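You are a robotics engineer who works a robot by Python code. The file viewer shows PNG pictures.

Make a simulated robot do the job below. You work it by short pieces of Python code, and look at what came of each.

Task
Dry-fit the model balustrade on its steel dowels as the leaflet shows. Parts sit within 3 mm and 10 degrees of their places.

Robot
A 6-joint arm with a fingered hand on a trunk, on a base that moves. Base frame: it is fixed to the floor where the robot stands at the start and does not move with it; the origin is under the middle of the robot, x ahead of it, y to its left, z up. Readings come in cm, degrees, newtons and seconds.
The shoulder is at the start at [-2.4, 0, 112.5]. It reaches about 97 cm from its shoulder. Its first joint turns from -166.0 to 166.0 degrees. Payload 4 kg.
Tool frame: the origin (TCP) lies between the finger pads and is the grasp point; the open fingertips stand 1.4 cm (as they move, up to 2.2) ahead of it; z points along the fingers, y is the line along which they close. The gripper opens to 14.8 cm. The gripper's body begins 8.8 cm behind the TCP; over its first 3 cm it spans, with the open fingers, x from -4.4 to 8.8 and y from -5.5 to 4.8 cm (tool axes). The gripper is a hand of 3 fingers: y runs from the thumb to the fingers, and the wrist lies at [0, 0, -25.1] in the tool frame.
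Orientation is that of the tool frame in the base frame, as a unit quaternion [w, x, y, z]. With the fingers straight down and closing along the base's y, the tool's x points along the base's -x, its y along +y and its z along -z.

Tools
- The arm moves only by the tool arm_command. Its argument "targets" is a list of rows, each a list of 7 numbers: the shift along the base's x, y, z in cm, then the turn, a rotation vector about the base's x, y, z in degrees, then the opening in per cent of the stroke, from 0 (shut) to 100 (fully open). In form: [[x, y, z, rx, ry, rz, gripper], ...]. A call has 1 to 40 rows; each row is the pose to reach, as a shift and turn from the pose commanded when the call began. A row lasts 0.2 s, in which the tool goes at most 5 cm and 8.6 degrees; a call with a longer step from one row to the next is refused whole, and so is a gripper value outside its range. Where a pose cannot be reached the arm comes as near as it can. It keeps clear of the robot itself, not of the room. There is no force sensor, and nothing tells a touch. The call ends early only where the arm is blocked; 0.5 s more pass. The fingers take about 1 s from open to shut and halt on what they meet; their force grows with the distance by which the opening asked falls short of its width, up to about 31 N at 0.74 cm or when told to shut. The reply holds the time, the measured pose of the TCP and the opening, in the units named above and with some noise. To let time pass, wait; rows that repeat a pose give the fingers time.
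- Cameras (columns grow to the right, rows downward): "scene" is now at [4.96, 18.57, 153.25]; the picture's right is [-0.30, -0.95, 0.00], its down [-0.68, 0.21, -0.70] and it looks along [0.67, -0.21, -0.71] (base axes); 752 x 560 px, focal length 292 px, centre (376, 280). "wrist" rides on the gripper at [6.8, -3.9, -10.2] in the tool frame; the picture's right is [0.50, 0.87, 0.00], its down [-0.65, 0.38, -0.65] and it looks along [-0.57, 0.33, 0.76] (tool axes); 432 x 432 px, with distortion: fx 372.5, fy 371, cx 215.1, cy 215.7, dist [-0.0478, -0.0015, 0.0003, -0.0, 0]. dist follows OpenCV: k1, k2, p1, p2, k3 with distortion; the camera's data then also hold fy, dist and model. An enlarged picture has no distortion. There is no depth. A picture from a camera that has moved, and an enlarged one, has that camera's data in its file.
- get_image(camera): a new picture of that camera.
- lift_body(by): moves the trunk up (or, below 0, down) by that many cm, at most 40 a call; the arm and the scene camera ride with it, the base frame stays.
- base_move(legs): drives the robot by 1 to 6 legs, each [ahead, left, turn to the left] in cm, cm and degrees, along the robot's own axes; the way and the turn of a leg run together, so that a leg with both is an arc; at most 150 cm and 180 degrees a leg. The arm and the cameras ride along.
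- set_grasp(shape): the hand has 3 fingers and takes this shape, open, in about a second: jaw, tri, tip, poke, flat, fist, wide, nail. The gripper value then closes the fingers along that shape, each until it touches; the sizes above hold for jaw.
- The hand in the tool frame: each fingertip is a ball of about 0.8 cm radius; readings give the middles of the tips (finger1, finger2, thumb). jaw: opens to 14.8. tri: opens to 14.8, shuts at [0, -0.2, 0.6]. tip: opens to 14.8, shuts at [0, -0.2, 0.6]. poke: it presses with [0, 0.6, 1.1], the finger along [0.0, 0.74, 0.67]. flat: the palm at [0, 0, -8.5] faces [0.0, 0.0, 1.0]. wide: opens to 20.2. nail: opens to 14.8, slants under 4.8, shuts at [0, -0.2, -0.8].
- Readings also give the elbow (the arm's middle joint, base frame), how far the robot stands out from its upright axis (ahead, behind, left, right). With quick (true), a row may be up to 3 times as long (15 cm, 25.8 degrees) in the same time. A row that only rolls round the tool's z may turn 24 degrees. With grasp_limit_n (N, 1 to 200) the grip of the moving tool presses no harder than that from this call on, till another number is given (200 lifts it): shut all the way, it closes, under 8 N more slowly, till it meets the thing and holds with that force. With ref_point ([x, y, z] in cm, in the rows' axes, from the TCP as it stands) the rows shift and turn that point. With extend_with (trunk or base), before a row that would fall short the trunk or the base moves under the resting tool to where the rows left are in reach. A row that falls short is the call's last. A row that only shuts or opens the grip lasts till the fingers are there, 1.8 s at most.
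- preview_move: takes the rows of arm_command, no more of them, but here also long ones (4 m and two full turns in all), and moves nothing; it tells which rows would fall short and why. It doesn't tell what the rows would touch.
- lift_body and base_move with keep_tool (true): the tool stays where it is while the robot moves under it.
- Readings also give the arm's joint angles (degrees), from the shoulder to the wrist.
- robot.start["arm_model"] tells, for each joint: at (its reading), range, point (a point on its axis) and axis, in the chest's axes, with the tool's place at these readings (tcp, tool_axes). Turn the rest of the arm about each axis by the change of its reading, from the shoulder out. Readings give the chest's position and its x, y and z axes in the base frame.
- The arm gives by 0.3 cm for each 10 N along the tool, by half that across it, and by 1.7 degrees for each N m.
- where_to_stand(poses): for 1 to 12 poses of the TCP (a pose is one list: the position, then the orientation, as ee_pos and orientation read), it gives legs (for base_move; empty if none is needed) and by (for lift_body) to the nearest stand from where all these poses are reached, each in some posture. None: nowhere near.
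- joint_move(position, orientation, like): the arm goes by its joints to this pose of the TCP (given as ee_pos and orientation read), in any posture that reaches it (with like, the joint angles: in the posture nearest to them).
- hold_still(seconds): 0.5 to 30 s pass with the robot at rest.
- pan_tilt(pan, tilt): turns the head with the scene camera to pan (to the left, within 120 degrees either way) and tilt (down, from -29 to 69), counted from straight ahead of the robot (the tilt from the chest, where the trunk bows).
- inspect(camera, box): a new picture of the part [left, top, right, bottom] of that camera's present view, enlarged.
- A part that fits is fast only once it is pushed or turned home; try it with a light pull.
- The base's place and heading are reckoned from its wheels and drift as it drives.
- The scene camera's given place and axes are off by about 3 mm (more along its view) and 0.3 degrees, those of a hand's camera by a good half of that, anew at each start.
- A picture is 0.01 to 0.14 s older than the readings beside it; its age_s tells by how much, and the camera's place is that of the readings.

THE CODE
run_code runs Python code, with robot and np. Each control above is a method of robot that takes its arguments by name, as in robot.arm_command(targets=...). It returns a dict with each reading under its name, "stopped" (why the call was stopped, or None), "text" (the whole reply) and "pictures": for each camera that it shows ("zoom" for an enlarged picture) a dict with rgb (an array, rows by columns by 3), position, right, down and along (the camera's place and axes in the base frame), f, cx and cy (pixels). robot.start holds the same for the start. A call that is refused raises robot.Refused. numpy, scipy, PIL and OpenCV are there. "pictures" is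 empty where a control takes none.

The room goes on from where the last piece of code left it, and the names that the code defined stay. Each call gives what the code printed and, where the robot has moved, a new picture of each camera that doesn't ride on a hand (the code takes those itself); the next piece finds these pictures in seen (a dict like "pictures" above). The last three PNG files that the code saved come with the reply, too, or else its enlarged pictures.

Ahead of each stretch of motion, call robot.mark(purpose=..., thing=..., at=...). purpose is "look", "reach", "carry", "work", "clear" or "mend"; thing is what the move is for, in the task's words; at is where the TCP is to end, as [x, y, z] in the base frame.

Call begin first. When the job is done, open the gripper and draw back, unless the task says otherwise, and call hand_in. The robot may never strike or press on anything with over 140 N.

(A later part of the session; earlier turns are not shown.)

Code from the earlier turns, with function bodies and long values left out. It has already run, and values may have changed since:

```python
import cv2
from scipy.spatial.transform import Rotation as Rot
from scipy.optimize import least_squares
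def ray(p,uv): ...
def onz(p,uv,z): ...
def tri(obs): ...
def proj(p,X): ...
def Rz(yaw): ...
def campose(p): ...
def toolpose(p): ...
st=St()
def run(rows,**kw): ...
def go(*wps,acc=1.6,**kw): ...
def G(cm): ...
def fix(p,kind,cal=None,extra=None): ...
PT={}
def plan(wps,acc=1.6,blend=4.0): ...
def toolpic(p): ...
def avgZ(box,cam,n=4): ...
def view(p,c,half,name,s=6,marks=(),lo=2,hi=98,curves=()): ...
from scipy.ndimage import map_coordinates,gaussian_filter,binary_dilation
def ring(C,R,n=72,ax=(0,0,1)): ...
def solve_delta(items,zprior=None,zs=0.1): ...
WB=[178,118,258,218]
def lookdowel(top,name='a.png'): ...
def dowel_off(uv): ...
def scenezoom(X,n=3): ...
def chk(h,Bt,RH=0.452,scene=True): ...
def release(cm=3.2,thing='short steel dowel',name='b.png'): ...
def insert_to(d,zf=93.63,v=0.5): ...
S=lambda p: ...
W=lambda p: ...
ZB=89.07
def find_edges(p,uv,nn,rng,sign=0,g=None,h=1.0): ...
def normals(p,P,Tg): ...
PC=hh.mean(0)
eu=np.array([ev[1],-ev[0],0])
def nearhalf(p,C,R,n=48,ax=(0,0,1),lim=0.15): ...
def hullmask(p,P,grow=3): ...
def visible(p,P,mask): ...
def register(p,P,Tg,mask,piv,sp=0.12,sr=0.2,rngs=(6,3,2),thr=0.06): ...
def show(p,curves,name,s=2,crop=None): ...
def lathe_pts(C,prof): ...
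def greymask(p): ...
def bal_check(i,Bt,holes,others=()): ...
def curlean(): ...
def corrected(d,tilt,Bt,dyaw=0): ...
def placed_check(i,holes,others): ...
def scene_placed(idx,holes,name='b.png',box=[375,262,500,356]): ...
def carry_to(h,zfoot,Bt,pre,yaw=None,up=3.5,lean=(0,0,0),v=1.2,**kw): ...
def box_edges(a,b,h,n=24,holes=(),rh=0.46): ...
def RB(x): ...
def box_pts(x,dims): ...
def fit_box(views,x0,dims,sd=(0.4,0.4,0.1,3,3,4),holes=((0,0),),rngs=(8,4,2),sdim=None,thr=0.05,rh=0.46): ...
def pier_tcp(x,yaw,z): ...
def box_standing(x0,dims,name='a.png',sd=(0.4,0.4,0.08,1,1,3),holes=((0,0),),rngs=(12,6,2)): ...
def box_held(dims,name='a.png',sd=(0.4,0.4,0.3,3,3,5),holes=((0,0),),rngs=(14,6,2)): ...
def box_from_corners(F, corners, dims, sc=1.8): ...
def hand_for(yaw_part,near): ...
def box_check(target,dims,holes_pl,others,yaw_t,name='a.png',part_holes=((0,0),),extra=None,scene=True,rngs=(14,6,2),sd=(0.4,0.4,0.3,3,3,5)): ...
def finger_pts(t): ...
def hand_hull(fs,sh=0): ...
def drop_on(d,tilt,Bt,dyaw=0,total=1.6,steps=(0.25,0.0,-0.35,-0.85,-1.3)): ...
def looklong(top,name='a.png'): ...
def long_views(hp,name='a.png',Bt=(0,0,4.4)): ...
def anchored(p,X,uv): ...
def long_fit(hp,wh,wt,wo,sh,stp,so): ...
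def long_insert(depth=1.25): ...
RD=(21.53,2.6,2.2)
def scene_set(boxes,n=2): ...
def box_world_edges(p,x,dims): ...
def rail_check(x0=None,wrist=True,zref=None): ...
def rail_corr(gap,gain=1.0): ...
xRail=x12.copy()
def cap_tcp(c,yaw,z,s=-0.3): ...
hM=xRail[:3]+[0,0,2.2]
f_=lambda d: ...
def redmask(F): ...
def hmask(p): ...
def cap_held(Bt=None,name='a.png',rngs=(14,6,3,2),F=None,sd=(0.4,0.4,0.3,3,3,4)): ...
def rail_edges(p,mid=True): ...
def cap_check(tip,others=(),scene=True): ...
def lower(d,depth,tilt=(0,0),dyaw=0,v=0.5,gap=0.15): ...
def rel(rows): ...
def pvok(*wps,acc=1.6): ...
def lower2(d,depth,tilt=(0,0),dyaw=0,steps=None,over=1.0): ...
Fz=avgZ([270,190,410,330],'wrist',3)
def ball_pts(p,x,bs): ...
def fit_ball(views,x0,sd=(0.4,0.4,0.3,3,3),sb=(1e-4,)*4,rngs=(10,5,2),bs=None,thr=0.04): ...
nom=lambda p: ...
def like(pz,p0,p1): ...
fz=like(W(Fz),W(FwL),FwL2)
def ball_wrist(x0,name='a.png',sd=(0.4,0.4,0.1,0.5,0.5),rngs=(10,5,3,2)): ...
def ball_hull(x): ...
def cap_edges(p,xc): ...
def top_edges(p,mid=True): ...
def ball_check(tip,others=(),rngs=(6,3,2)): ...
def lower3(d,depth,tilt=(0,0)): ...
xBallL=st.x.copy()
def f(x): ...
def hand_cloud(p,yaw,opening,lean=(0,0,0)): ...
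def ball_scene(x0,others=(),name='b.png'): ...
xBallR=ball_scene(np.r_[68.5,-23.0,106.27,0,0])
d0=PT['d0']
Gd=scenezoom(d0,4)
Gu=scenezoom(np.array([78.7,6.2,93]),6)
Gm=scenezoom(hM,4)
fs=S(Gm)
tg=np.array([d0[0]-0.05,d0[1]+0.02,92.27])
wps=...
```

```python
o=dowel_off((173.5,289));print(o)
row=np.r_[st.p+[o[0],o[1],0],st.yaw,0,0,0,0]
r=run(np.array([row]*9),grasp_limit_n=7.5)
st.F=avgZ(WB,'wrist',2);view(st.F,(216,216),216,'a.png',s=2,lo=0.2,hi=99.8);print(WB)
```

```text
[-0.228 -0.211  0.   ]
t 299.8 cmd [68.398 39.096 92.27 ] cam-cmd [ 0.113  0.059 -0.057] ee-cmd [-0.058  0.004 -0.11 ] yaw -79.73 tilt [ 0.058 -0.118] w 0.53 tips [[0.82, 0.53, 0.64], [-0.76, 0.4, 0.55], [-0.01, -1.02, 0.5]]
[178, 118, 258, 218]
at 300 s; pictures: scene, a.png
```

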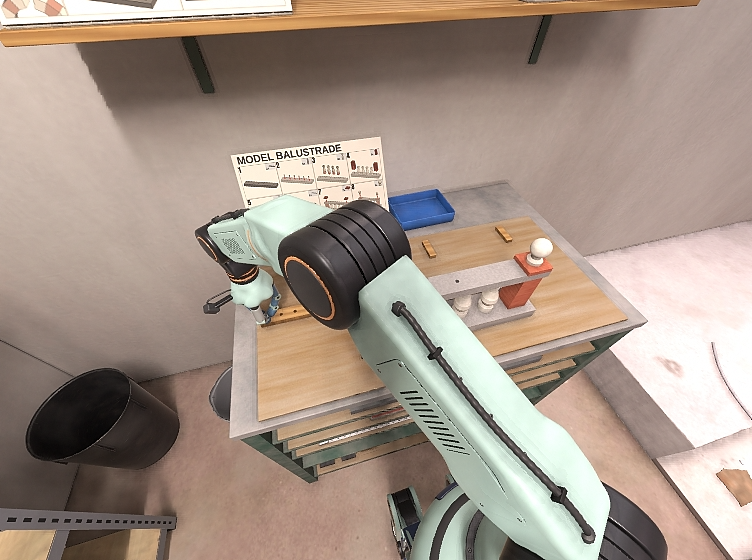

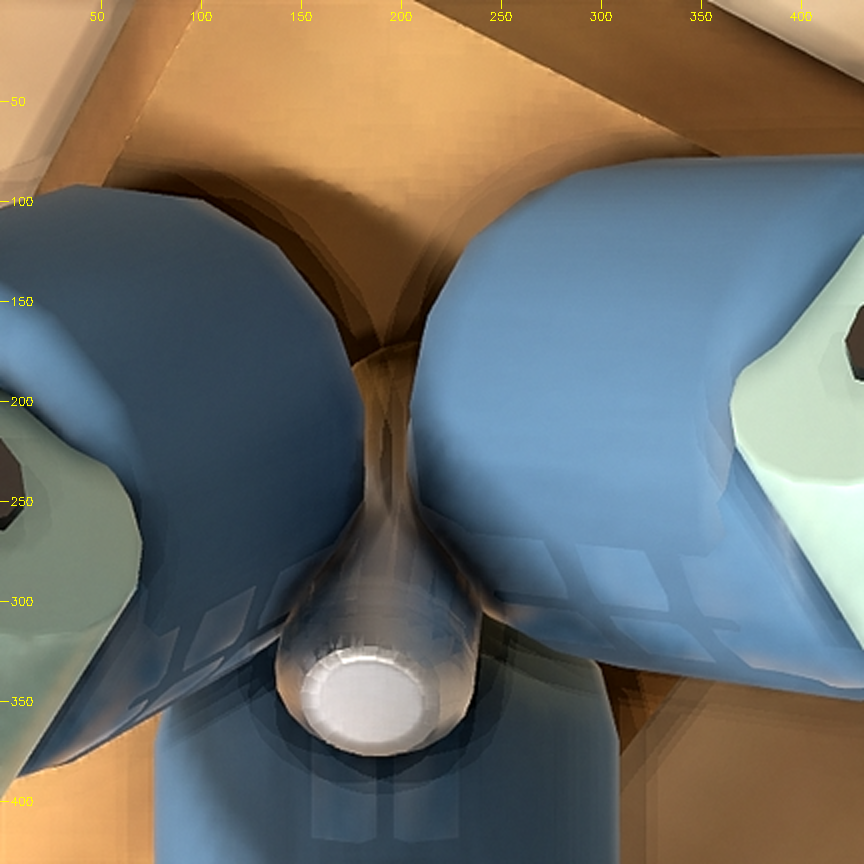

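```python
Bt=np.array([0,0,2.8]);p_=st.p.copy()
tg=np.array([hM[0]-0.12,hM[1]+0.02,hM[2]+0.55])-Rz(st.yaw).apply(Bt)
wps=[dict(p=p_+[0,0,2.0],v=1.2,b=0.2),dict(p=p_+[0,0,6],v=3,b=3),dict(p=(70.5,19,114.0),b=6),dict(p=(67.5,3,114.0),b=4),dict(p=tg+[0,0,3.5],b=2.5),dict(p=tg,v=1.2)]
assert pvok(*wps);print(plan(wps)[:,:3].round(1))
robot.mark(purpose='carry',thing='short steel dowel',at=[float(hM[0]),float(hM[1]),106.9])
go(*wps)
chk(hM,Bt,RH=0.465)
```

```text
18 every row is in reach
[[ 68.4  39.1  93. ]
 [ 68.4  39.1  94.2]
 [ 68.4  39.1  96.3]
 [ 68.6  37.6  99.3]
 [ 68.9  34.3 102.1]
 [ 69.3  30.8 104.8]
 [ 69.6  27.4 107.4]
 [ 70.   23.9 110.1]
 [ 70.2  20.2 112.5]
 [ 69.9  16.1 113.8]
 [ 69.1  11.8 114. ]
 [ 68.3   7.5 114. ]
 [ 67.4   3.2 113.8]
 [ 66.2  -0.9 113. ]
 [ 65.2  -4.2 112.1]
 [ 64.8  -5.3 110.4]
 [ 64.8  -5.3 109.2]
 [ 64.8  -5.3 108.5]]
t 303.8 cmd [ 64.824  -5.308 108.48 ] cam-cmd [ 0.039 -0.027 -0.14 ] ee-cmd [ 0.046 -0.132  0.06 ] yaw -79.62 tilt [0.163 0.045] w 0.5 tips [[0.82, 0.53, 0.64], [-0.88, 0.46, 0.57], [-0.01, -1.02, 0.5]]
w hole [201.082 137.47 ] end [192.633 153.715] [0.48 0.5 ]
s hole [376.91  280.166] end [378.954 271.898] [0.5 0.5]
hole-end [ 0.191 -0.111 -0.648] res [-0.382 -0.391 -0.038 -0.988 -1.582]
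at 304 s; pictures: scene, a.png, b.png
```

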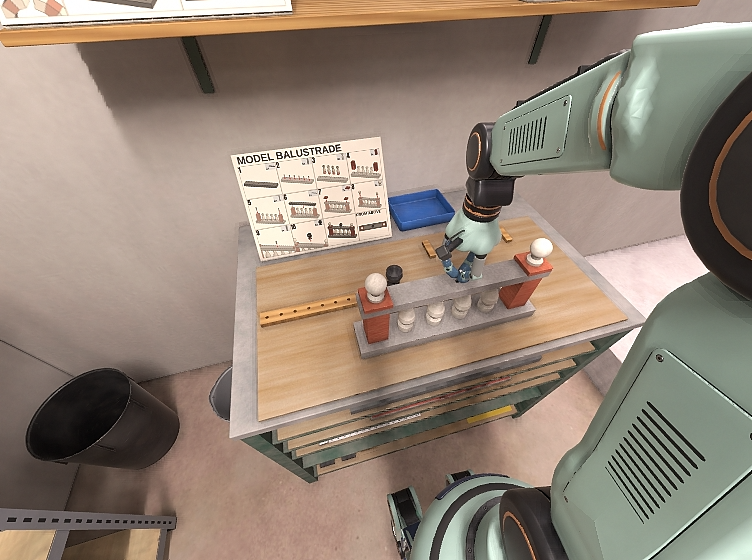

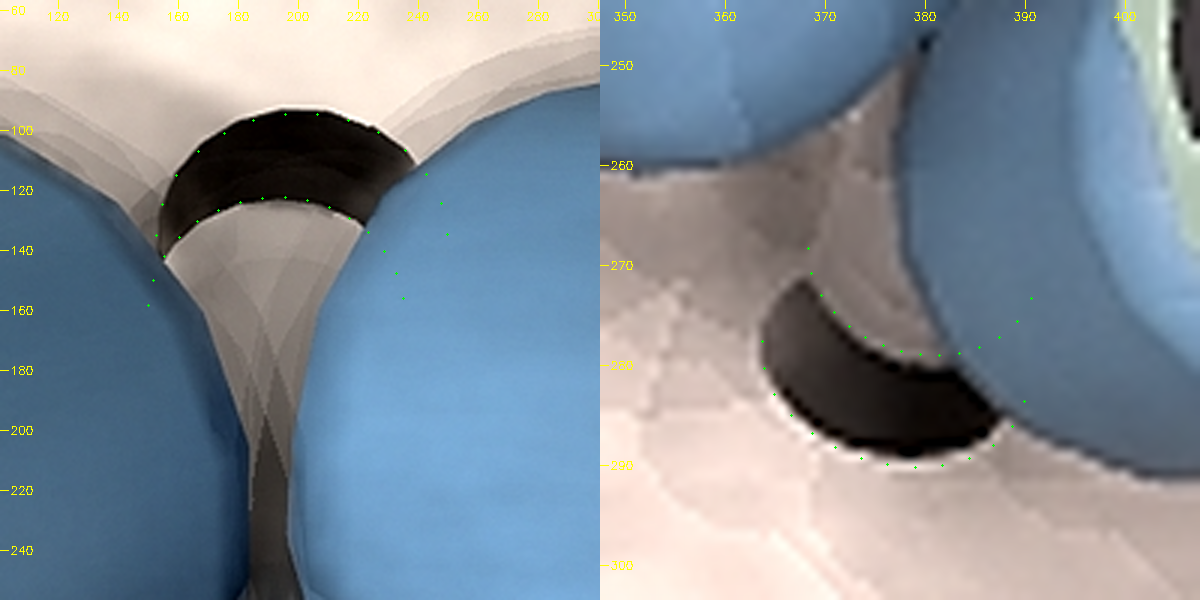

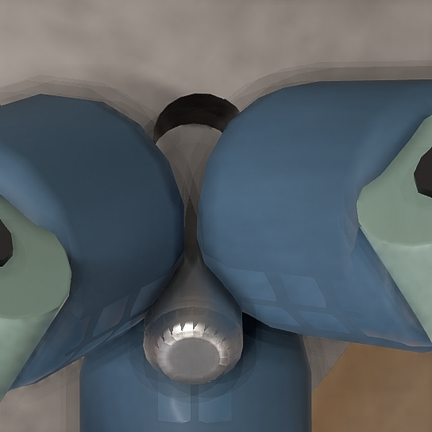

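```python
F=avgZ([0,0,432,432],'wrist',3);fw=W(F);mk=hmask(F)
for xb_ in (xBallL,xBallR):
    if ((ball_hull(xb_)-fw['position'])@fw['along']).min()>1: mk=mk|hullmask(fw,ball_hull(xb_),4)
P,Tg=top_edges(fw,mid=False)
P=np.vstack([P,nearhalf(fw,hM,0.465,48)[0]]);Tg=np.vstack([Tg,nearhalf(fw,hM,0.465,48)[1]])
fw2,c1=register(fw,P,Tg,mk,hM,sp=0.15,sr=0.08,rngs=(6,3,2));show(F,[c1],'a.png',s=1.8)
pm,Rm=toolpose(F);zt=pm[2]+(fw2['position']-fw['position'])[2];print('TCP z',zt,'cmd',st.p[2])
for zp in (-0.45,-0.55,-0.65):
    items=[(fix(st.Fw,'w'),hM,np.array([201.08,136.5])-[192.63,153.7],0.02),(fix(st.Gs,'s'),hM,np.array([376.6,279.6])-[379.0,272.6],0.03)]
    print(zp,*solve_delta(items,zp,0.02))
tp=toolpic(st.Fw)
for z in (0,-0.1,-0.2): print(z,onz(tp,(190.5,353),z),onz(tp,(192.6,153.7),z+3.0))
```

```text
reg [ 0.109  0.05   0.023 -0.003  0.009 -0.115] n 167 inl 159 rms 0.25
TCP z 108.36351349315424 cmd 108.48
-0.45 [ 0.103 -0.017 -0.456] [-0.778 -0.232 -0.601 -1.223 -0.314]
-0.55 [ 0.15  -0.059 -0.552] [-0.333 -0.048 -0.305 -0.45  -0.124]
-0.65 [ 0.197 -0.1   -0.649] [ 0.113  0.137 -0.009  0.322  0.067]
0 [-0.135 -0.045  0.   ] [-0.111 -0.045  3.   ]
-0.1 [-0.065 -0.084 -0.1  ] [-0.058 -0.075  2.9  ]
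-0.2 [ 0.005 -0.123 -0.2  ] [-0.004 -0.105  2.8  ]
at 304 s; pictures: a.png
```

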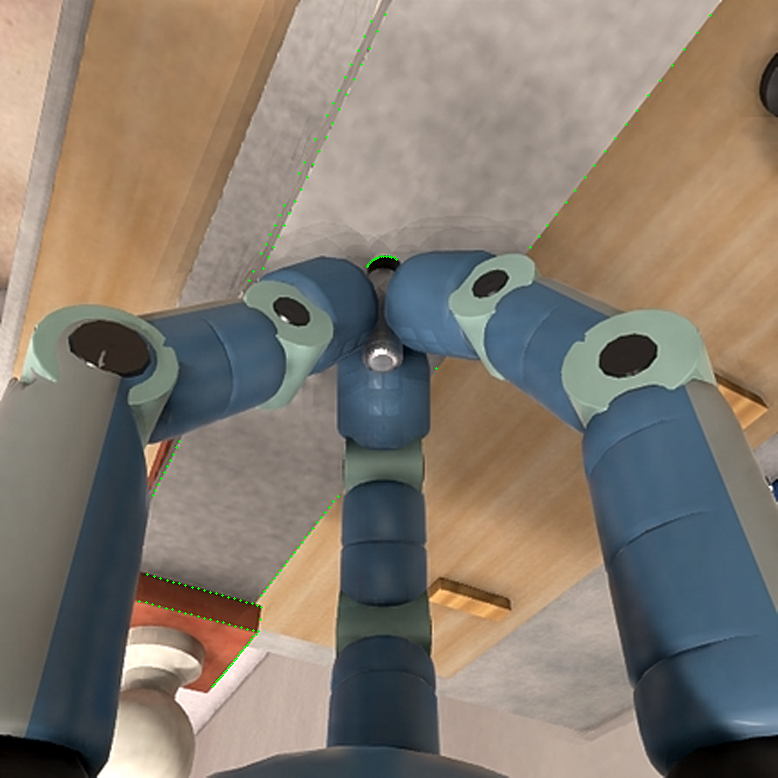

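```python
insert_to(np.array([0.125,-0.04,-0.5]),zf=107.0)
```

```text
t 304.9 cmd [ 64.949  -5.348 107.   ] cam-cmd [ 0.027 -0.033 -0.055] ee-cmd [-0.059 -0.142  0.13 ] yaw -79.69 tilt [ 0.157 -0.016] w 0.5 tips [[0.82, 0.53, 0.64], [-0.88, 0.46, 0.57], [-0.01, -1.02, 0.5]]
at 305 s; pictures: scene, a.png
```

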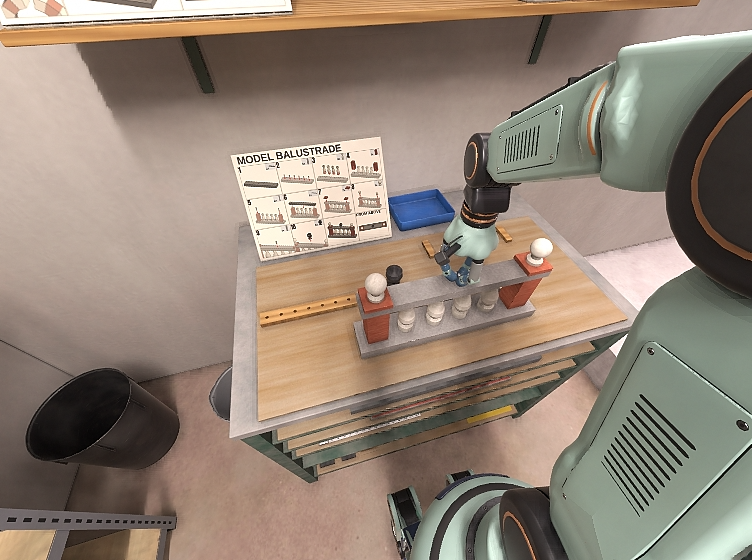

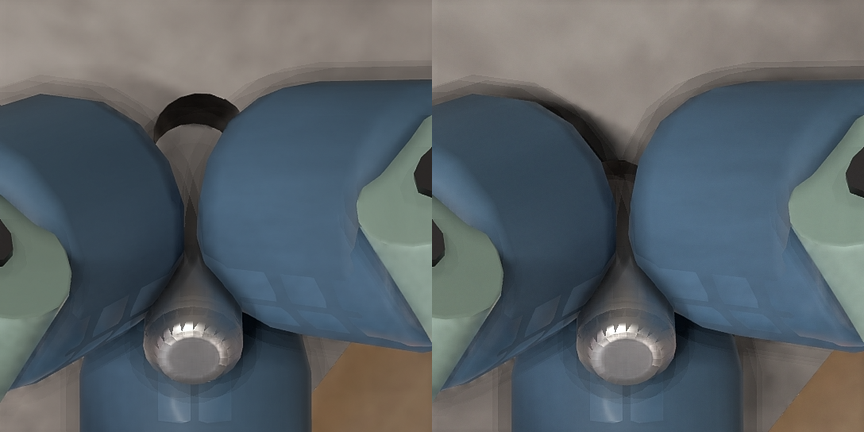

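```python
release(3.6,'short steel dowel',name='b.png')
Gm=scenezoom(hM+[0,0,1],4);fs=S(Gm);view(Gm,proj(fs,hM+[0,0,0.8]),50,'a.png',s=8,lo=0.2,hi=99.8)
view(st.Fr,(216,216),216,'b.png',s=2,lo=0.2,hi=99.8)
```

```text
t 306.1 cmd [ 64.949  -5.348 107.   ] cam-cmd [ 0.019 -0.033 -0.045] ee-cmd [-0.069 -0.142  0.14 ] yaw -79.70 tilt [ 0.148 -0.015] w 3.53 tips [[2.13, 1.35, 0.5], [-2.27, 1.29, 0.63], [-0.01, -2.6, 0.64]]
at 306 s; pictures: scene, a.png, b.png
```

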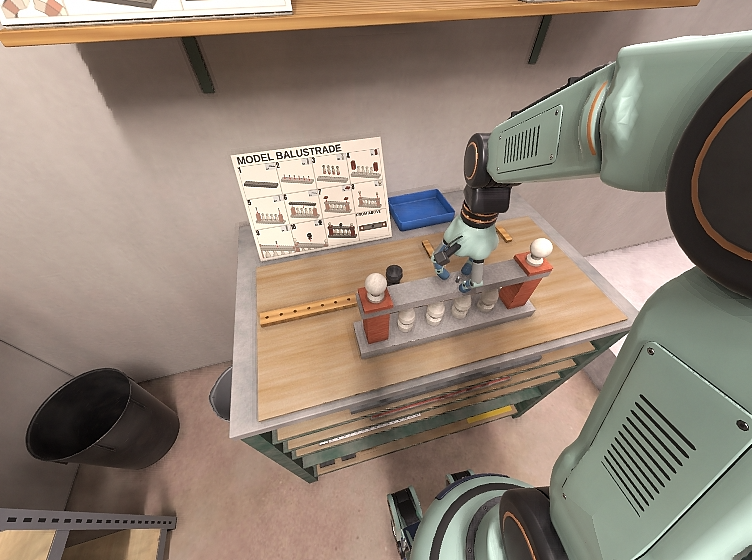

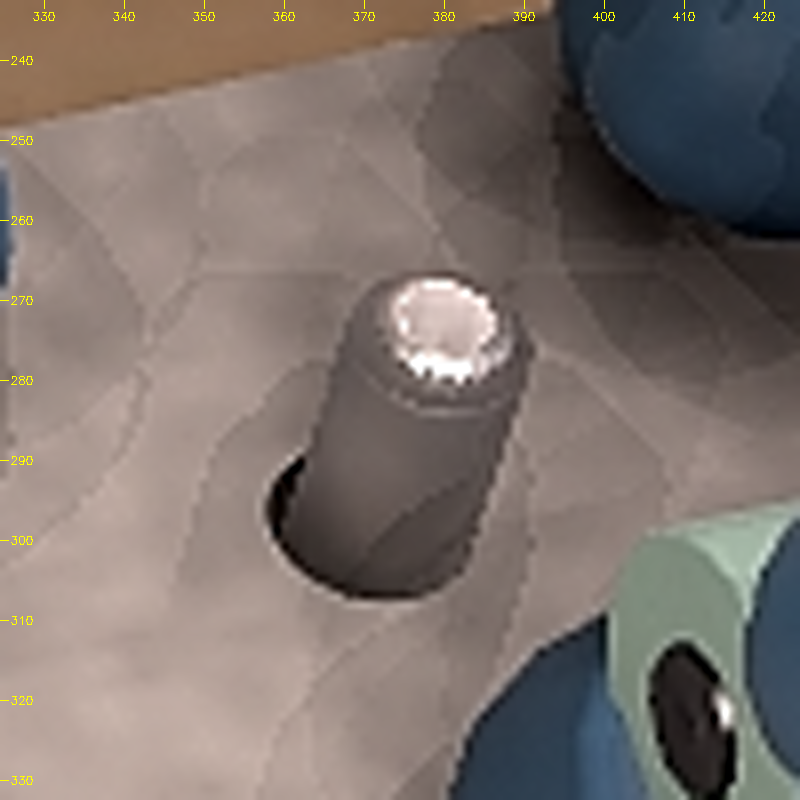

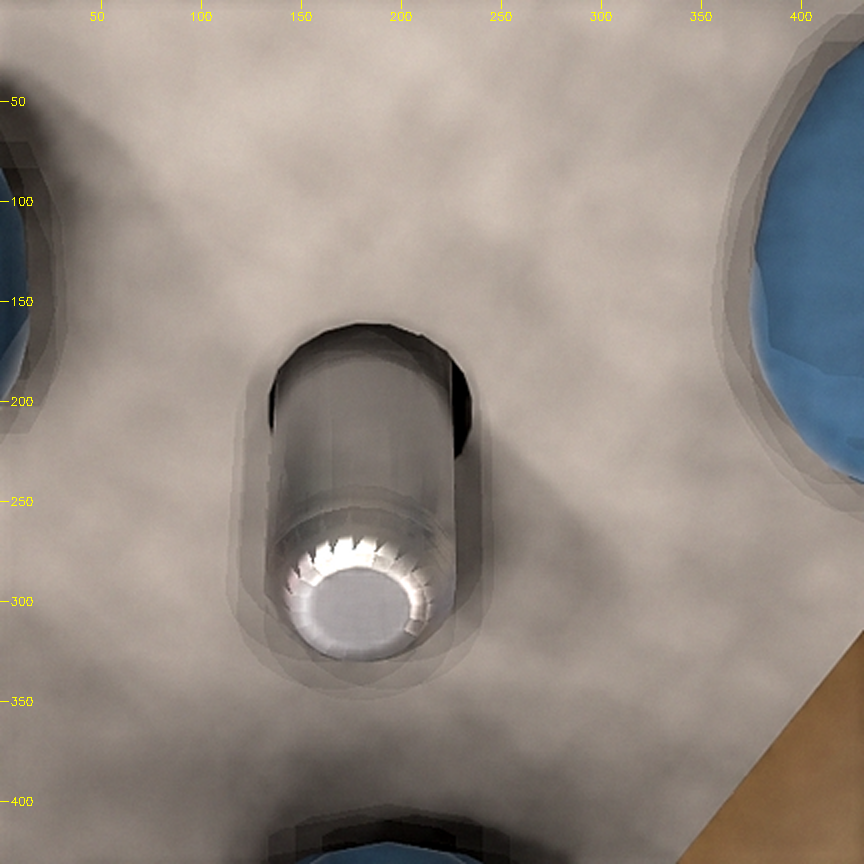

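```python
fa=anchored(S(Gm),hM,(370.7,297.6));fb=anchored(W(st.Fr),hM,(184.5,203.5))
tM,e=tri([(fa,(379.8,272.6)),(fb,(179,304))]);print(tM,e,onz(fa,(379.8,272.6),106.63),onz(fb,(179,304),106.63))
fu=S(Gu);Xk,e=tri([(fu,(381.5,240.2)),(fz,(161,239))]);print('knob',Xk,e)
def rz(p,uv,c):
    o,d=ray(p,uv);t=((c[:2]-o[:2])@d[:2])/(d[:2]@d[:2]);X=o+t*d;return X[2]-ZB,np.linalg.norm(X[:2]-c[:2])
for nm_,p,uv in [('lid',fu,(331.5,262)),('lid',fu,(429,266)),('body',fu,(327.5,286)),('body',fu,(430,286)),('foot',fu,(340,333)),('foot',fu,(411.5,333)),('lid',fz,(75,205)),('lid',fz,(226,185)),('body',fz,(62,168)),('body',fz,(218,155)),('foot',fz,(171,80))]:
    print(nm_,np.round(rz(p,uv,Xk),2))
def near(p,uv,c,r_):
    o,d=ray(p,uv);t=((c[:2]-o[:2])@d[:2])/(d[:2]@d[:2]);return (o+(t-r_/np.linalg.norm(d[:2]))*d)[2]-ZB
print('lid z',near(fu,(381,300.7),Xk,2.1),near(fz,(152,143),Xk,2.1),'body',near(fu,(379,325),Xk,2.25),'foot bottom',near(fz,(130,39),Xk,1.65))
view(Fz,(140,140),130,'a.png',s=3,lo=0.1,hi=40)
```

```text
[ 64.953  -5.382 106.509] [0.026917132156561545, 0.026917132156541172] [ 64.831  -5.304 106.63 ] [ 64.912  -5.341 106.63 ]
knob [78.561  6.098 95.875] [0.035784102259221164, 0.035784102259250744]
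lid [5.2  2.17]
lid [5.36 2.22]
body [3.55 2.32]
body [4.02 2.36]
foot [0.18 1.65]
foot [0.53 1.71]
lid [4.97 2.12]
lid [5.64 2.2 ]
body [3.38 2.26]
body [4.46 2.28]
foot [0.77 1.72]
lid z 5.080153098844903 5.137334890369715 body 3.5744580205781915 foot bottom 0.08465454532742456
at 306 s; pictures: a.png
```

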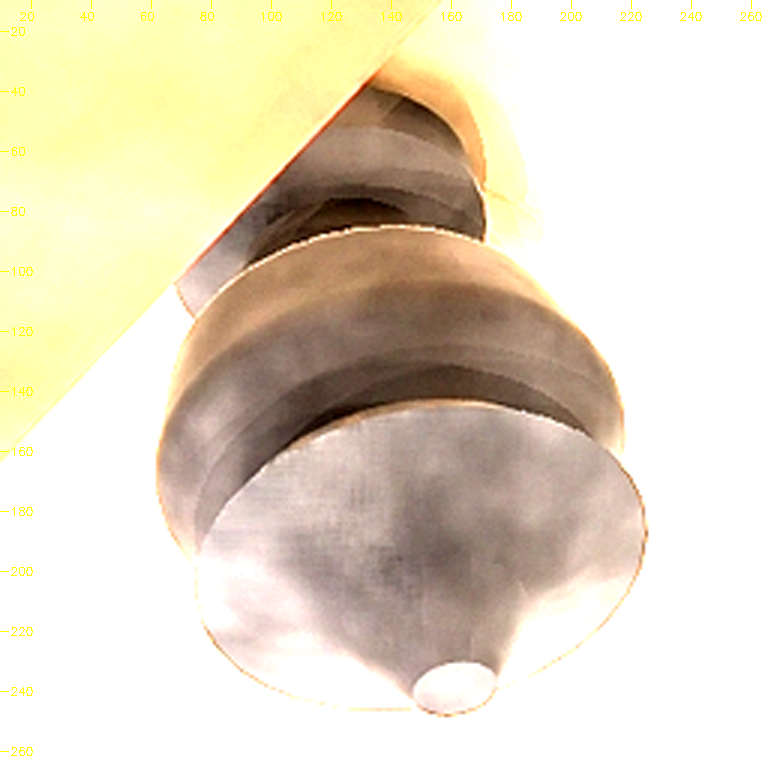

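```python
tM=np.array([64.925,-5.355,106.58])
uc=np.array([78.58,6.12,ZB]);tg=np.array([uc[0]-0.12,uc[1]-0.03,94.25])
wps=[dict(p=st.p+[0,0,3.2],v=2.5,b=1.2),dict(p=(tg[0]-1.2,tg[1]-1.0,110.0),g=G(6.8),b=4.5),dict(p=tg+[0,0,6],b=3),dict(p=tg,v=1.8)]
assert pvok(*wps);rows=plan(wps);print(np.c_[rows[:,:5],(rows[:,:3]-np.r_[PC[:2],0])@eu].round(1))
robot.mark(purpose='reach',thing='urn',at=[float(v) for v in tg])
go(*wps)
Fu=avgZ([0,0,432,432],'wrist',4);fw=W(Fu)
UR=[(0,1.7),(0.65,1.7),(3.7,2.3),(5.15,2.15),(6.8,0.4)]
a=view(Fu,(216,185),100,'a.png',s=4,lo=0.1,hi=45,curves=[proj(fw,ring(uc+[0,0,z],r_,36)) for z,r_ in UR])
Fuz=avgZ([136,80,296,270],'wrist',4);view(Fuz,(216,216),216,'b.png',s=2,lo=0.1,hi=50)
```

```text
12 every row is in reach
[[ 64.9  -5.3 107.7 -80.   24.3   0.1]
 [ 65.1  -5.2 109.8 -80.   24.6   0.3]
 [ 67.6  -3.1 110.2 -80.   28.9   3.1]
 [ 70.7  -0.4 110.1 -80.   34.5   6.7]
 [ 73.9   2.2 110.1 -80.   40.   10.3]
 [ 76.8   4.7 108.6 -80.   44.8  13.6]
 [ 77.9   5.6 104.8 -80.   45.9  14.9]
 [ 78.3   6.  101.  -80.   45.9  15.4]
 [ 78.4   6.1  98.4 -80.   45.9  15.6]
 [ 78.5   6.1  96.6 -80.   45.9  15.6]
 [ 78.5   6.1  95.  -80.   45.9  15.6]
 [ 78.5   6.1  94.2 -80.   45.9  15.6]]
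t 309.0 cmd [78.46  6.09 94.25] cam-cmd [ 0.031 -0.06  -0.218] ee-cmd [-0.03 -0.15 -0.13] yaw -79.79 tilt [ 0.078 -0.012] w 6.72 tips [[3.64, 2.08, 0.62], [-3.58, 2.11, 0.66], [-0.03, -4.25, 0.61]]
at 309 s; pictures: scene, a.png, b.png
```

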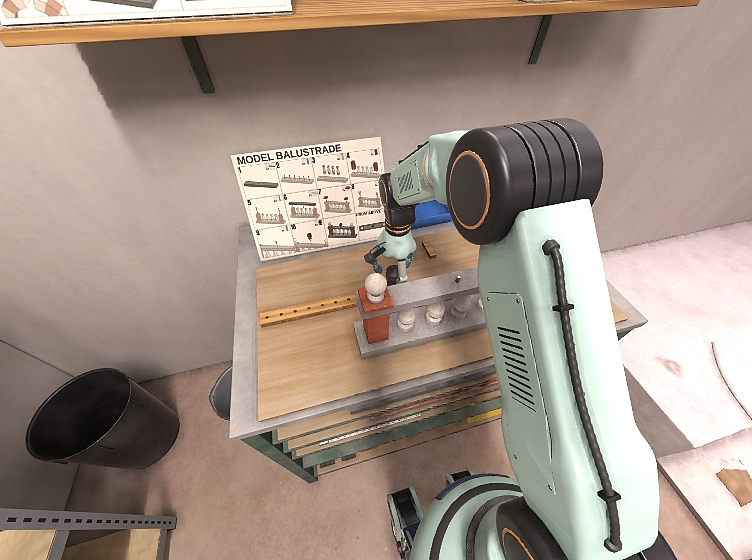

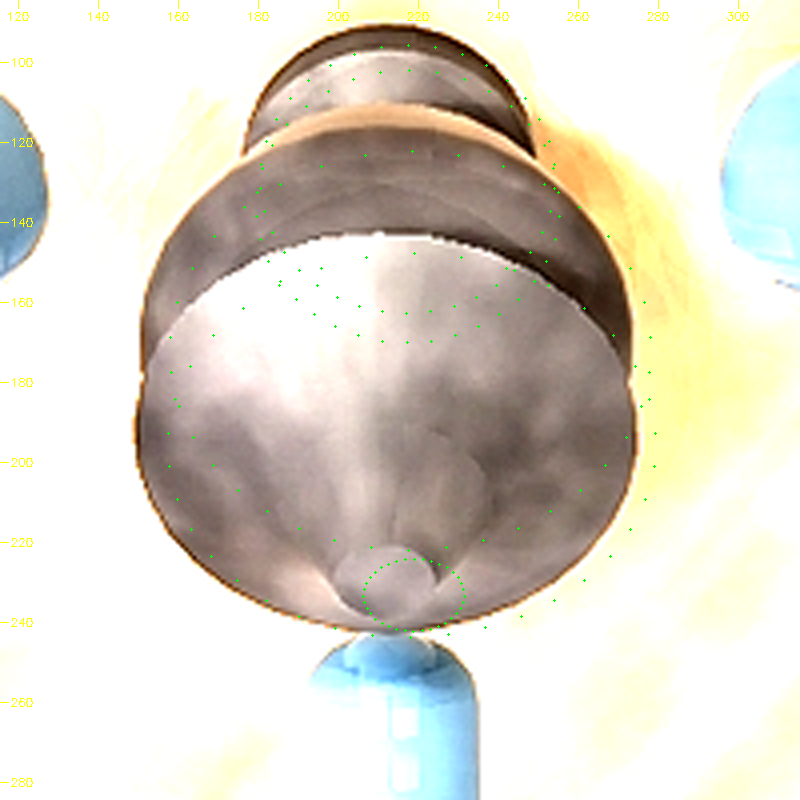

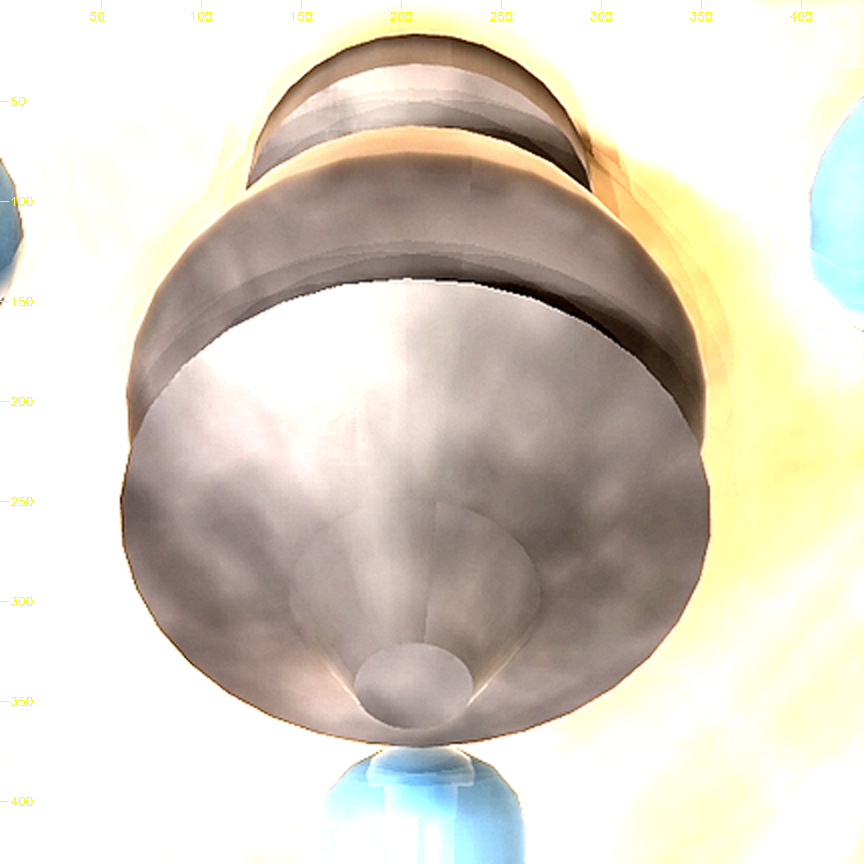

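```python
AN=np.linspace(0,2*np.pi,72,endpoint=False);EE=np.c_[np.cos(AN),np.sin(AN),0*AN];TT=np.c_[-EE[:,1],EE[:,0],0*AN]
def urn_pts(p,x,ur):
    R=Rot.from_rotvec([-x[4],x[3],0],degrees=True)
    P=np.vstack([x[:3]+R.apply(EE*r_+[0,0,z]) for z,r_ in ur]);T=np.tile(R.apply(TT),(len(ur),1));return P,T
def urn_vis(p,x,ur):
    P,T=urn_pts(p,x,ur);h=p['position']-x[:3];h=h[:2]/np.linalg.norm(h[:2]);c=EE[:,:2]@h
    ok=np.concatenate([c>0.2,c>0.0,c>0.05,c>-2,c>-2]);R=Rot.from_rotvec([-x[4],x[3],0],degrees=True)
    m=hullmask(p,x[:3]+R.apply(lathe_pts([0,0,0],[(2.3,1.75),ur[2],ur[3]])),2);ok[:144]&=visible(p,P[:144],m)
    m=hullmask(p,P[216:288],2);ok[144:216]&=visible(p,P[144:216],m)
    m=hullmask(p,P[288:],3);ok[216:288]&=visible(p,P[216:288],m)
    return ok
def urn_g(p): return [gaussian_filter(np.log(p['rgb'][...,i].astype(float)+8),0.6) for i in range(3)]
def fit_urn(views,x0,sd=(0.4,0.4,0.3,3,3),su=1e-4,rngs=(8,4,2),ur=None,thr=0.05):
    ur=np.array(UR if ur is None else ur,float);x0=np.r_[x0,ur.ravel()];sd=np.r_[sd,np.broadcast_to(su,ur.shape).ravel()];x=x0.copy();gs=[urn_g(v[0]) for v in views]
    for rng in rngs:
        dat=[];u_=x[5:].reshape(-1,2)
        for (p,mask),g in zip(views,gs):
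            P,T=urn_pts(p,x[:5],u_);ok=urn_vis(p,x[:5],u_)&visible(p,P,mask);idx=np.nonzero(ok)[0]
            uv,nn=normals(p,P[idx],T[idx]);f_,m=find_edges(p,uv,nn,rng,g=g);k=m>thr;dat.append((p,idx[k],nn[k],f_[k]))
        res=lambda x:np.concatenate([((proj(p,urn_pts(p,x[:5],x[5:].reshape(-1,2))[0][i])-f_)*nn).sum(1) for p,i,nn,f_ in dat])
        x=least_squares(lambda x:np.r_[(lambda e:np.sign(e)*np.sqrt(np.log1p(e*e)))(res(x)/0.7),(x-x0)/sd],x,x_scale=sd).x
    e=res(x);print('urn',x[:5],'shape',x[5:],'n',len(e),'inl',int((np.abs(e)<1).sum()),'rms %.2f'%np.sqrt(np.mean(e[np.abs(e)<1]**2)))
    return x,[proj(p,urn_pts(p,x[:5],x[5:].reshape(-1,2))[0][i]) for p,i,_,_ in dat]
def bmask(p):
    a=p['rgb'].astype(float);m=((a[...,2]>a[...,0]*1.25)&(a[...,2]>40))|((a[...,1]>a[...,0]*1.06)&(a[...,1]>60))
    m=cv2.morphologyEx(m.astype('uint8'),cv2.MORPH_OPEN,np.ones((3,3)));m=cv2.morphologyEx(m,cv2.MORPH_CLOSE,np.ones((7,7)))
    return binary_dilation(m>0,iterations=3)
fuz=W(Fuz);c0=onz(fuz,(206.5,342.5),ZB+6.8);print(c0)
su=np.array([[1e-4,.05],[.1,.05],[.2,.1],[.15,.1],[.15,.05]])
xu,cu=fit_urn([(fuz,bmask(Fuz))],[c0[0],c0[1],ZB,0,0],sd=(0.3,0.3,0.1,0.05,0.05),su=su,rngs=(8,5,3,2))
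view(Fuz,(216,216),216,'b.png',s=2,lo=0.1,hi=50,curves=cu)
pm,Rm=toolpose(Fuz);print('in tool',Rm.inv().apply(xu[:3]-pm))
```

```text
[78.304  6.091 95.87 ]
urn [78.243  6.188 89.1   -0.081 -0.054] shape [-0.     1.667  0.708  1.679  3.789  2.309  5.324  2.165  6.907  0.395] n 235 inl 225 rms 0.27
in tool [ 0.197 -0.21   4.932]
at 309 s; pictures: b.png
```

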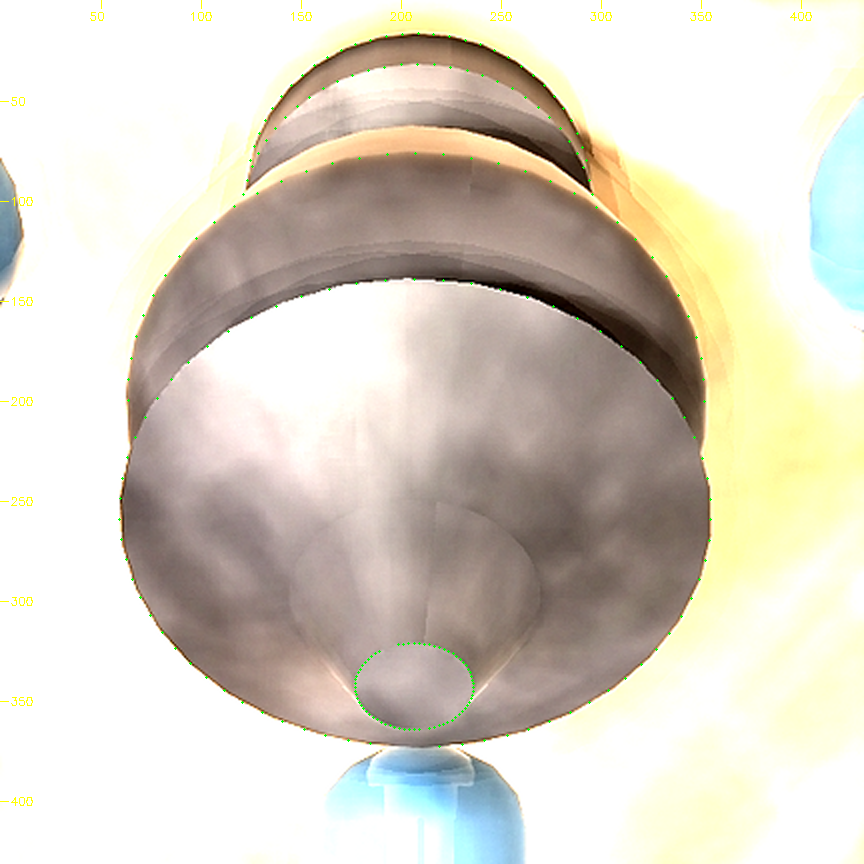

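```python
u0=xu[5:].reshape(-1,2)
a=Gu['rgb'].astype(float);mu=hullmask(fu,box_pts(xRail,RD),3)|hullmask(fu,ball_hull(xBallL),3)
for sc in (1.0,1.015):
    xs_,cu=fit_urn([(fu,mu)],[78.58,6.12,ZB,0,0],sd=(0.3,0.3,0.01,0.05,0.05),ur=u0*sc,su=np.array([[1e-4,.05],[.05,.05],[.05,.05],[.05,.05],[.05,.05]]),rngs=(5,3,2))
    print(xs_[5:].reshape(-1,2)[:,1]/u0[:,1])
view(Gu,proj(fu,[78.7,6.2,93]),110,'a.png',s=4,lo=0.1,hi=60,curves=cu)
```

```text
urn [78.404  6.092 89.07   0.005 -0.013] shape [-0.     1.691  0.666  1.699  3.779  2.332  5.334  2.183  6.963  0.402] n 195 inl 174 rms 0.23
[1.014 1.012 1.01  1.008 1.018]
urn [78.394  6.095 89.07   0.005 -0.002] shape [-0.     1.692  0.683  1.701  3.816  2.344  5.348  2.182  7.137  0.523] n 178 inl 154 rms 0.33
[1.015 1.013 1.015 1.008 1.325]
at 309 s; pictures: a.png
```

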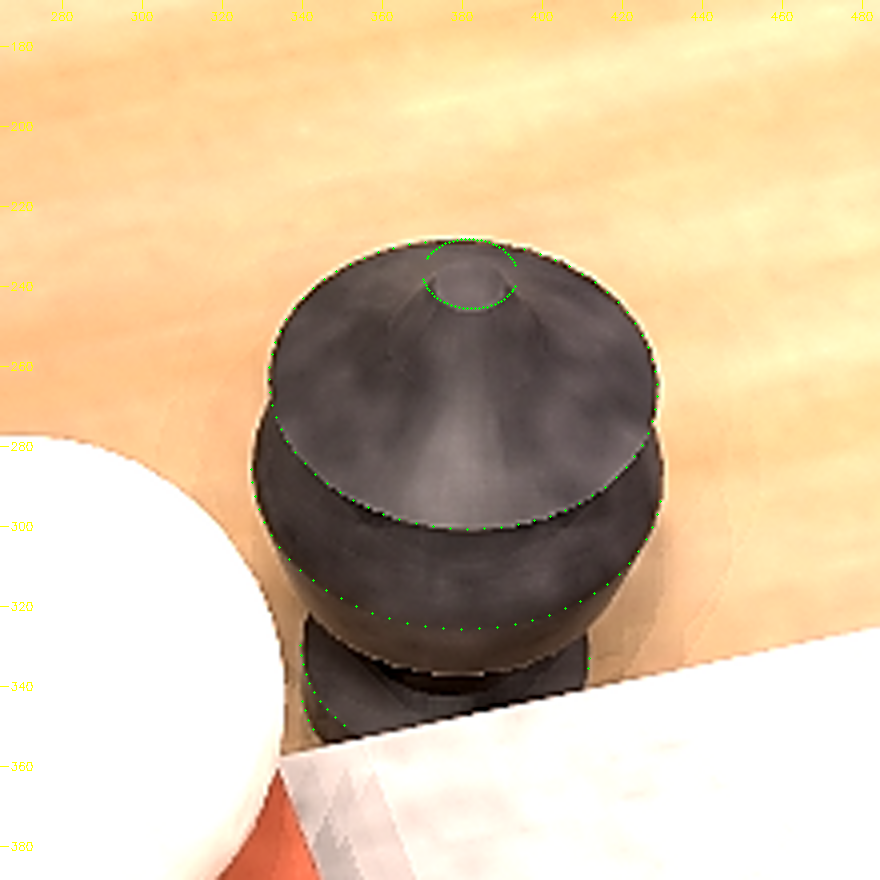

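```python
UR=u0*1.012
def urn_wrist(x0,name='a.png',sd=(0.3,0.3,0.3,3,3),rngs=(8,4,2)):
    Fz_=avgZ([136,70,296,270],'wrist',3);f_=W(Fz_);pm,Rm=toolpose(Fz_)
    x,cu=fit_urn([(f_,bmask(Fz_))],x0,sd=sd,rngs=rngs);x=x[:5]
    if name: view(Fz_,(216,216),216,name,s=2,lo=0.1,hi=70,curves=cu)
    st.Bt=Rm.inv().apply(x[:3]-pm);st.ax=Rm.inv().apply(Rot.from_rotvec([-x[4],x[3],0],degrees=True).apply([0,0,1]));st.Fz=Fz_
    print('foot in tool',st.Bt,'groove in tool',st.Bt+st.ax*4.7);return x
d=st.Rm.apply([0.12,-0.15,-0.18])
row=np.r_[st.p+d,st.yaw,0,0,0,0]
r=run(np.array([row]*6),grasp_limit_n=7.5)
xu2=urn_wrist(np.r_[st.pm+st.Rm.apply([0,0,5.3]),0,0],rngs=(14,8,4,2))
```

```text
t 310.6 cmd [78.291  6.181 94.43 ] cam-cmd [-0.107 -0.153 -0.065] ee-cmd [ 0.049 -0.111 -0.09 ] yaw -79.73 tilt [0.092 0.029] w 3.87 tips [[2.38, 1.3, 0.64], [-2.39, 1.37, 0.63], [0.03, -2.59, 0.5]]
urn [78.211  5.988 88.964 -0.048 -0.018] shape [-0.     1.687  0.716  1.699  3.834  2.337  5.388  2.191  6.99   0.4  ] n 212 inl 202 rms 0.25
foot in tool [-0.043  0.028  5.401] groove in tool [-0.045  0.016  0.701]
at 311 s; pictures: scene, a.png
```

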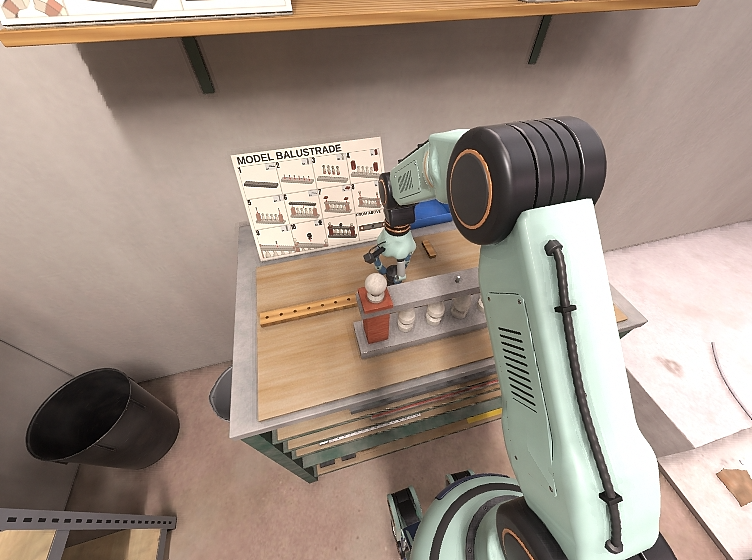

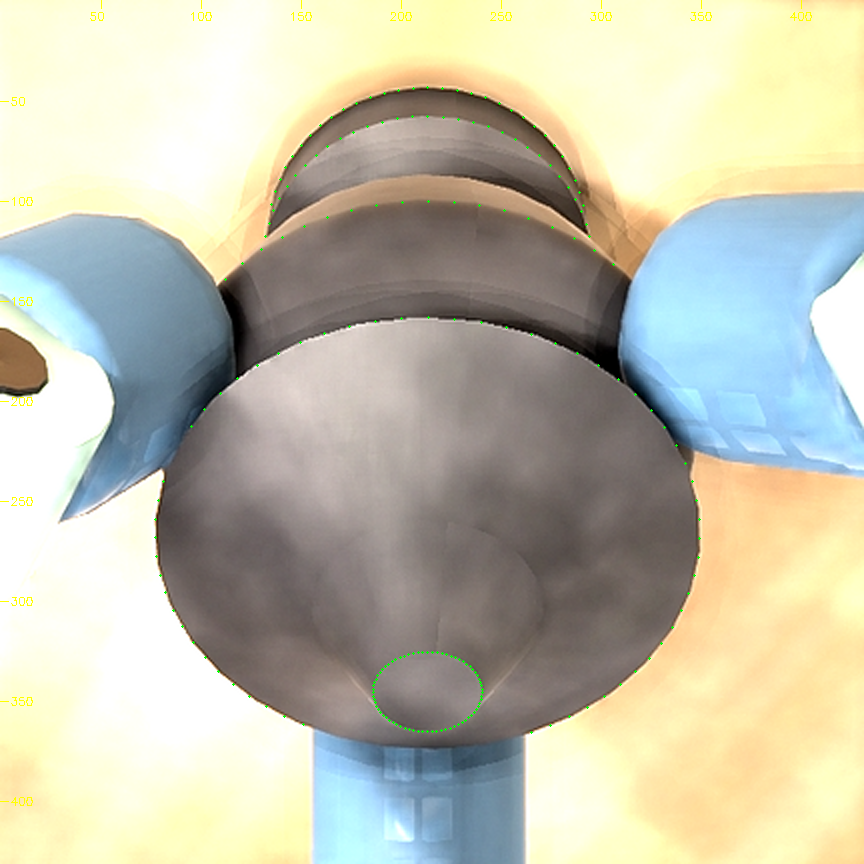

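```python
def urn_hull(x):
    R=Rot.from_rotvec([-x[4],x[3],0],degrees=True);return x[:3]+R.apply(lathe_pts([0,0,0],list(map(tuple,UR))))
def urn_check(tip,rngs=(8,4,2)):
    a=st.Rm.apply(st.ax);x=urn_wrist(np.r_[st.pm+st.Rm.apply(st.Bt),np.degrees(a[:2])],name=None,rngs=rngs)
    F=avgZ([0,0,432,432],'wrist',3);fw=W(F);m2=bmask(F)|hullmask(fw,urn_hull(x),5)
    for xb_ in (xBallL,xBallR):
        if ((ball_hull(xb_)-fw['position'])@fw['along']).min()>1: m2=m2|hullmask(fw,ball_hull(xb_),4)
    P,Tg=top_edges(fw,mid=False);fw2,c1=register(fw,P,Tg,m2,x[:3],sp=0.12,sr=0.08,rngs=(7,4,2))
    Rd=Rot.from_matrix(campose(fw2)[1]@campose(fw)[1].T);x[:3]=Rd.apply(x[:3]-fw['position'])+fw2['position']
    print('WRIST tip - foot',tip-x[:3]);fz2=like(W(st.Fz),fw,fw2)
    Gs=scenezoom(tip+[0,0,1.5],4);fs=S(Gs);sh=fw2['position']-fw['position'];ms=bmask(Gs)|hand_hull(fs,sh)
    fs2=anchor_scene(fs)
    x,c2=fit_urn([(fz2,bmask(st.Fz)),(fs2,ms)],x,sd=(0.3,0.3,0.2,2,2),rngs=(4,2,2));x=x[:5]
    show(F,[c1],'a.png',s=1.8)
    view(Gs,proj(fs2,x[:3]+[0,0,2]),130,'b.png',s=3,lo=0.1,hi=90,curves=[c2[1],proj(fs2,ring(hM,0.465,24)),proj(fs2,ring(tM,0.27,12))])
    st.d=tip-x[:3];st.x=x;st.fw2=fw2;st.fs2=fs2;st.Gs=Gs;print('JOINT tip - foot',st.d,'tilt',x[3:5]);return st.d
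def anchor_scene(fs):
    # register the scene camera on a wide picture that shows both caps and the rail
    u=proj(S(seen['scene']),hM);Gw=avgZ([u[0]-112,u[1]-84,u[0]+112,u[1]+84],'scene',3);f_=S(Gw)
    m=bmask(Gw)|hand_hull(f_)|hullmask(f_,ball_hull(xBallL),3)|hullmask(f_,ball_hull(xBallR),3)|hullmask(f_,urn_hull(np.r_[hM,0,0]),4)|hullmask(f_,urn_hull(np.r_[hM+[0,0,2],0,0]),4)
    P,Tg=top_edges(f_,mid=False);f2,c=register(f_,P,Tg,m,hM,sp=0.08,sr=0.03,rngs=(3,2));return like(fs,f_,f2)
tg=np.r_[tM[:2]-[0.1,0.0],107.15]-Rz(st.yaw).apply(st.Bt);p_=st.p.copy()
wps=[dict(p=p_+[0,0,2.5],v=1.3,b=1),dict(p=(76.3,4.4,113.9),b=4.5,v=4),dict(p=tg+[0,0,1.4],b=1.2,v=3.5),dict(p=tg,v=1.0)]
assert pvok(*wps,acc=1.3)
rows=plan(wps,acc=1.3);print(np.c_[rows[:,:3],(rows[:,:3]-np.r_[PC[:2],0])@eu].round(1))
robot.mark(purpose='carry',thing='urn',at=[float(tg[0]),float(tg[1]),110.6])
go(*wps,acc=1.3)
urn_check(tM,rngs=(14,8,4,2))
```

```text
13 every row is in reach
[[ 78.3   6.2  95.1  15.4]
 [ 78.3   6.2  96.4  15.4]
 [ 78.1   6.   98.7  15.2]
 [ 77.7   5.6 102.1  14.7]
 [ 77.2   5.2 106.   14.2]
 [ 76.8   4.8 109.8  13.7]
 [ 75.4   3.6 113.   12.1]
 [ 72.9   1.5 113.9   9.2]
 [ 70.3  -0.7 113.9   6.2]
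 [ 67.7  -2.9 113.9   3.2]
 [ 65.6  -4.6 113.9   0.9]
 [ 64.8  -5.3 113.2  -0.1]
 [ 64.8  -5.3 112.6  -0.1]]
t 313.7 cmd [ 64.79   -5.317 112.551] cam-cmd [ 0.058  0.258 -0.268] ee-cmd [ 0.05   0.077 -0.201] yaw -79.65 tilt [ 0.118 -0.061] w 3.56 tips [[2.17, 1.38, 0.49], [-2.17, 1.25, 0.6], [0.11, -2.44, 0.53]]
urn [ 64.88   -5.077 106.662   0.255  -0.276] shape [-0.     1.687  0.716  1.699  3.834  2.337  5.388  2.191  6.99   0.4  ] n 200 inl 190 rms 0.26
foot in tool [-0.031  0.038  5.621] groove in tool [-0.051  0.046  0.922]
reg [ 0.24  -0.174  0.058  0.055  0.056  0.025] n 196 inl 176 rms 0.27
WRIST tip - foot [-0.195 -0.104 -0.14 ]
reg [ 0.004 -0.011 -0.026  0.015  0.001 -0.044] n 615 inl 580 rms 0.22
urn [ 65.121  -5.254 106.7     0.38   -0.384] shape [-0.     1.687  0.716  1.699  3.834  2.337  5.388  2.191  6.99   0.4  ] n 356 inl 260 rms 0.41
JOINT tip - foot [-0.196 -0.101 -0.12 ] tilt [ 0.38  -0.384]
at 314 s; pictures: scene, a.png, b.png
```

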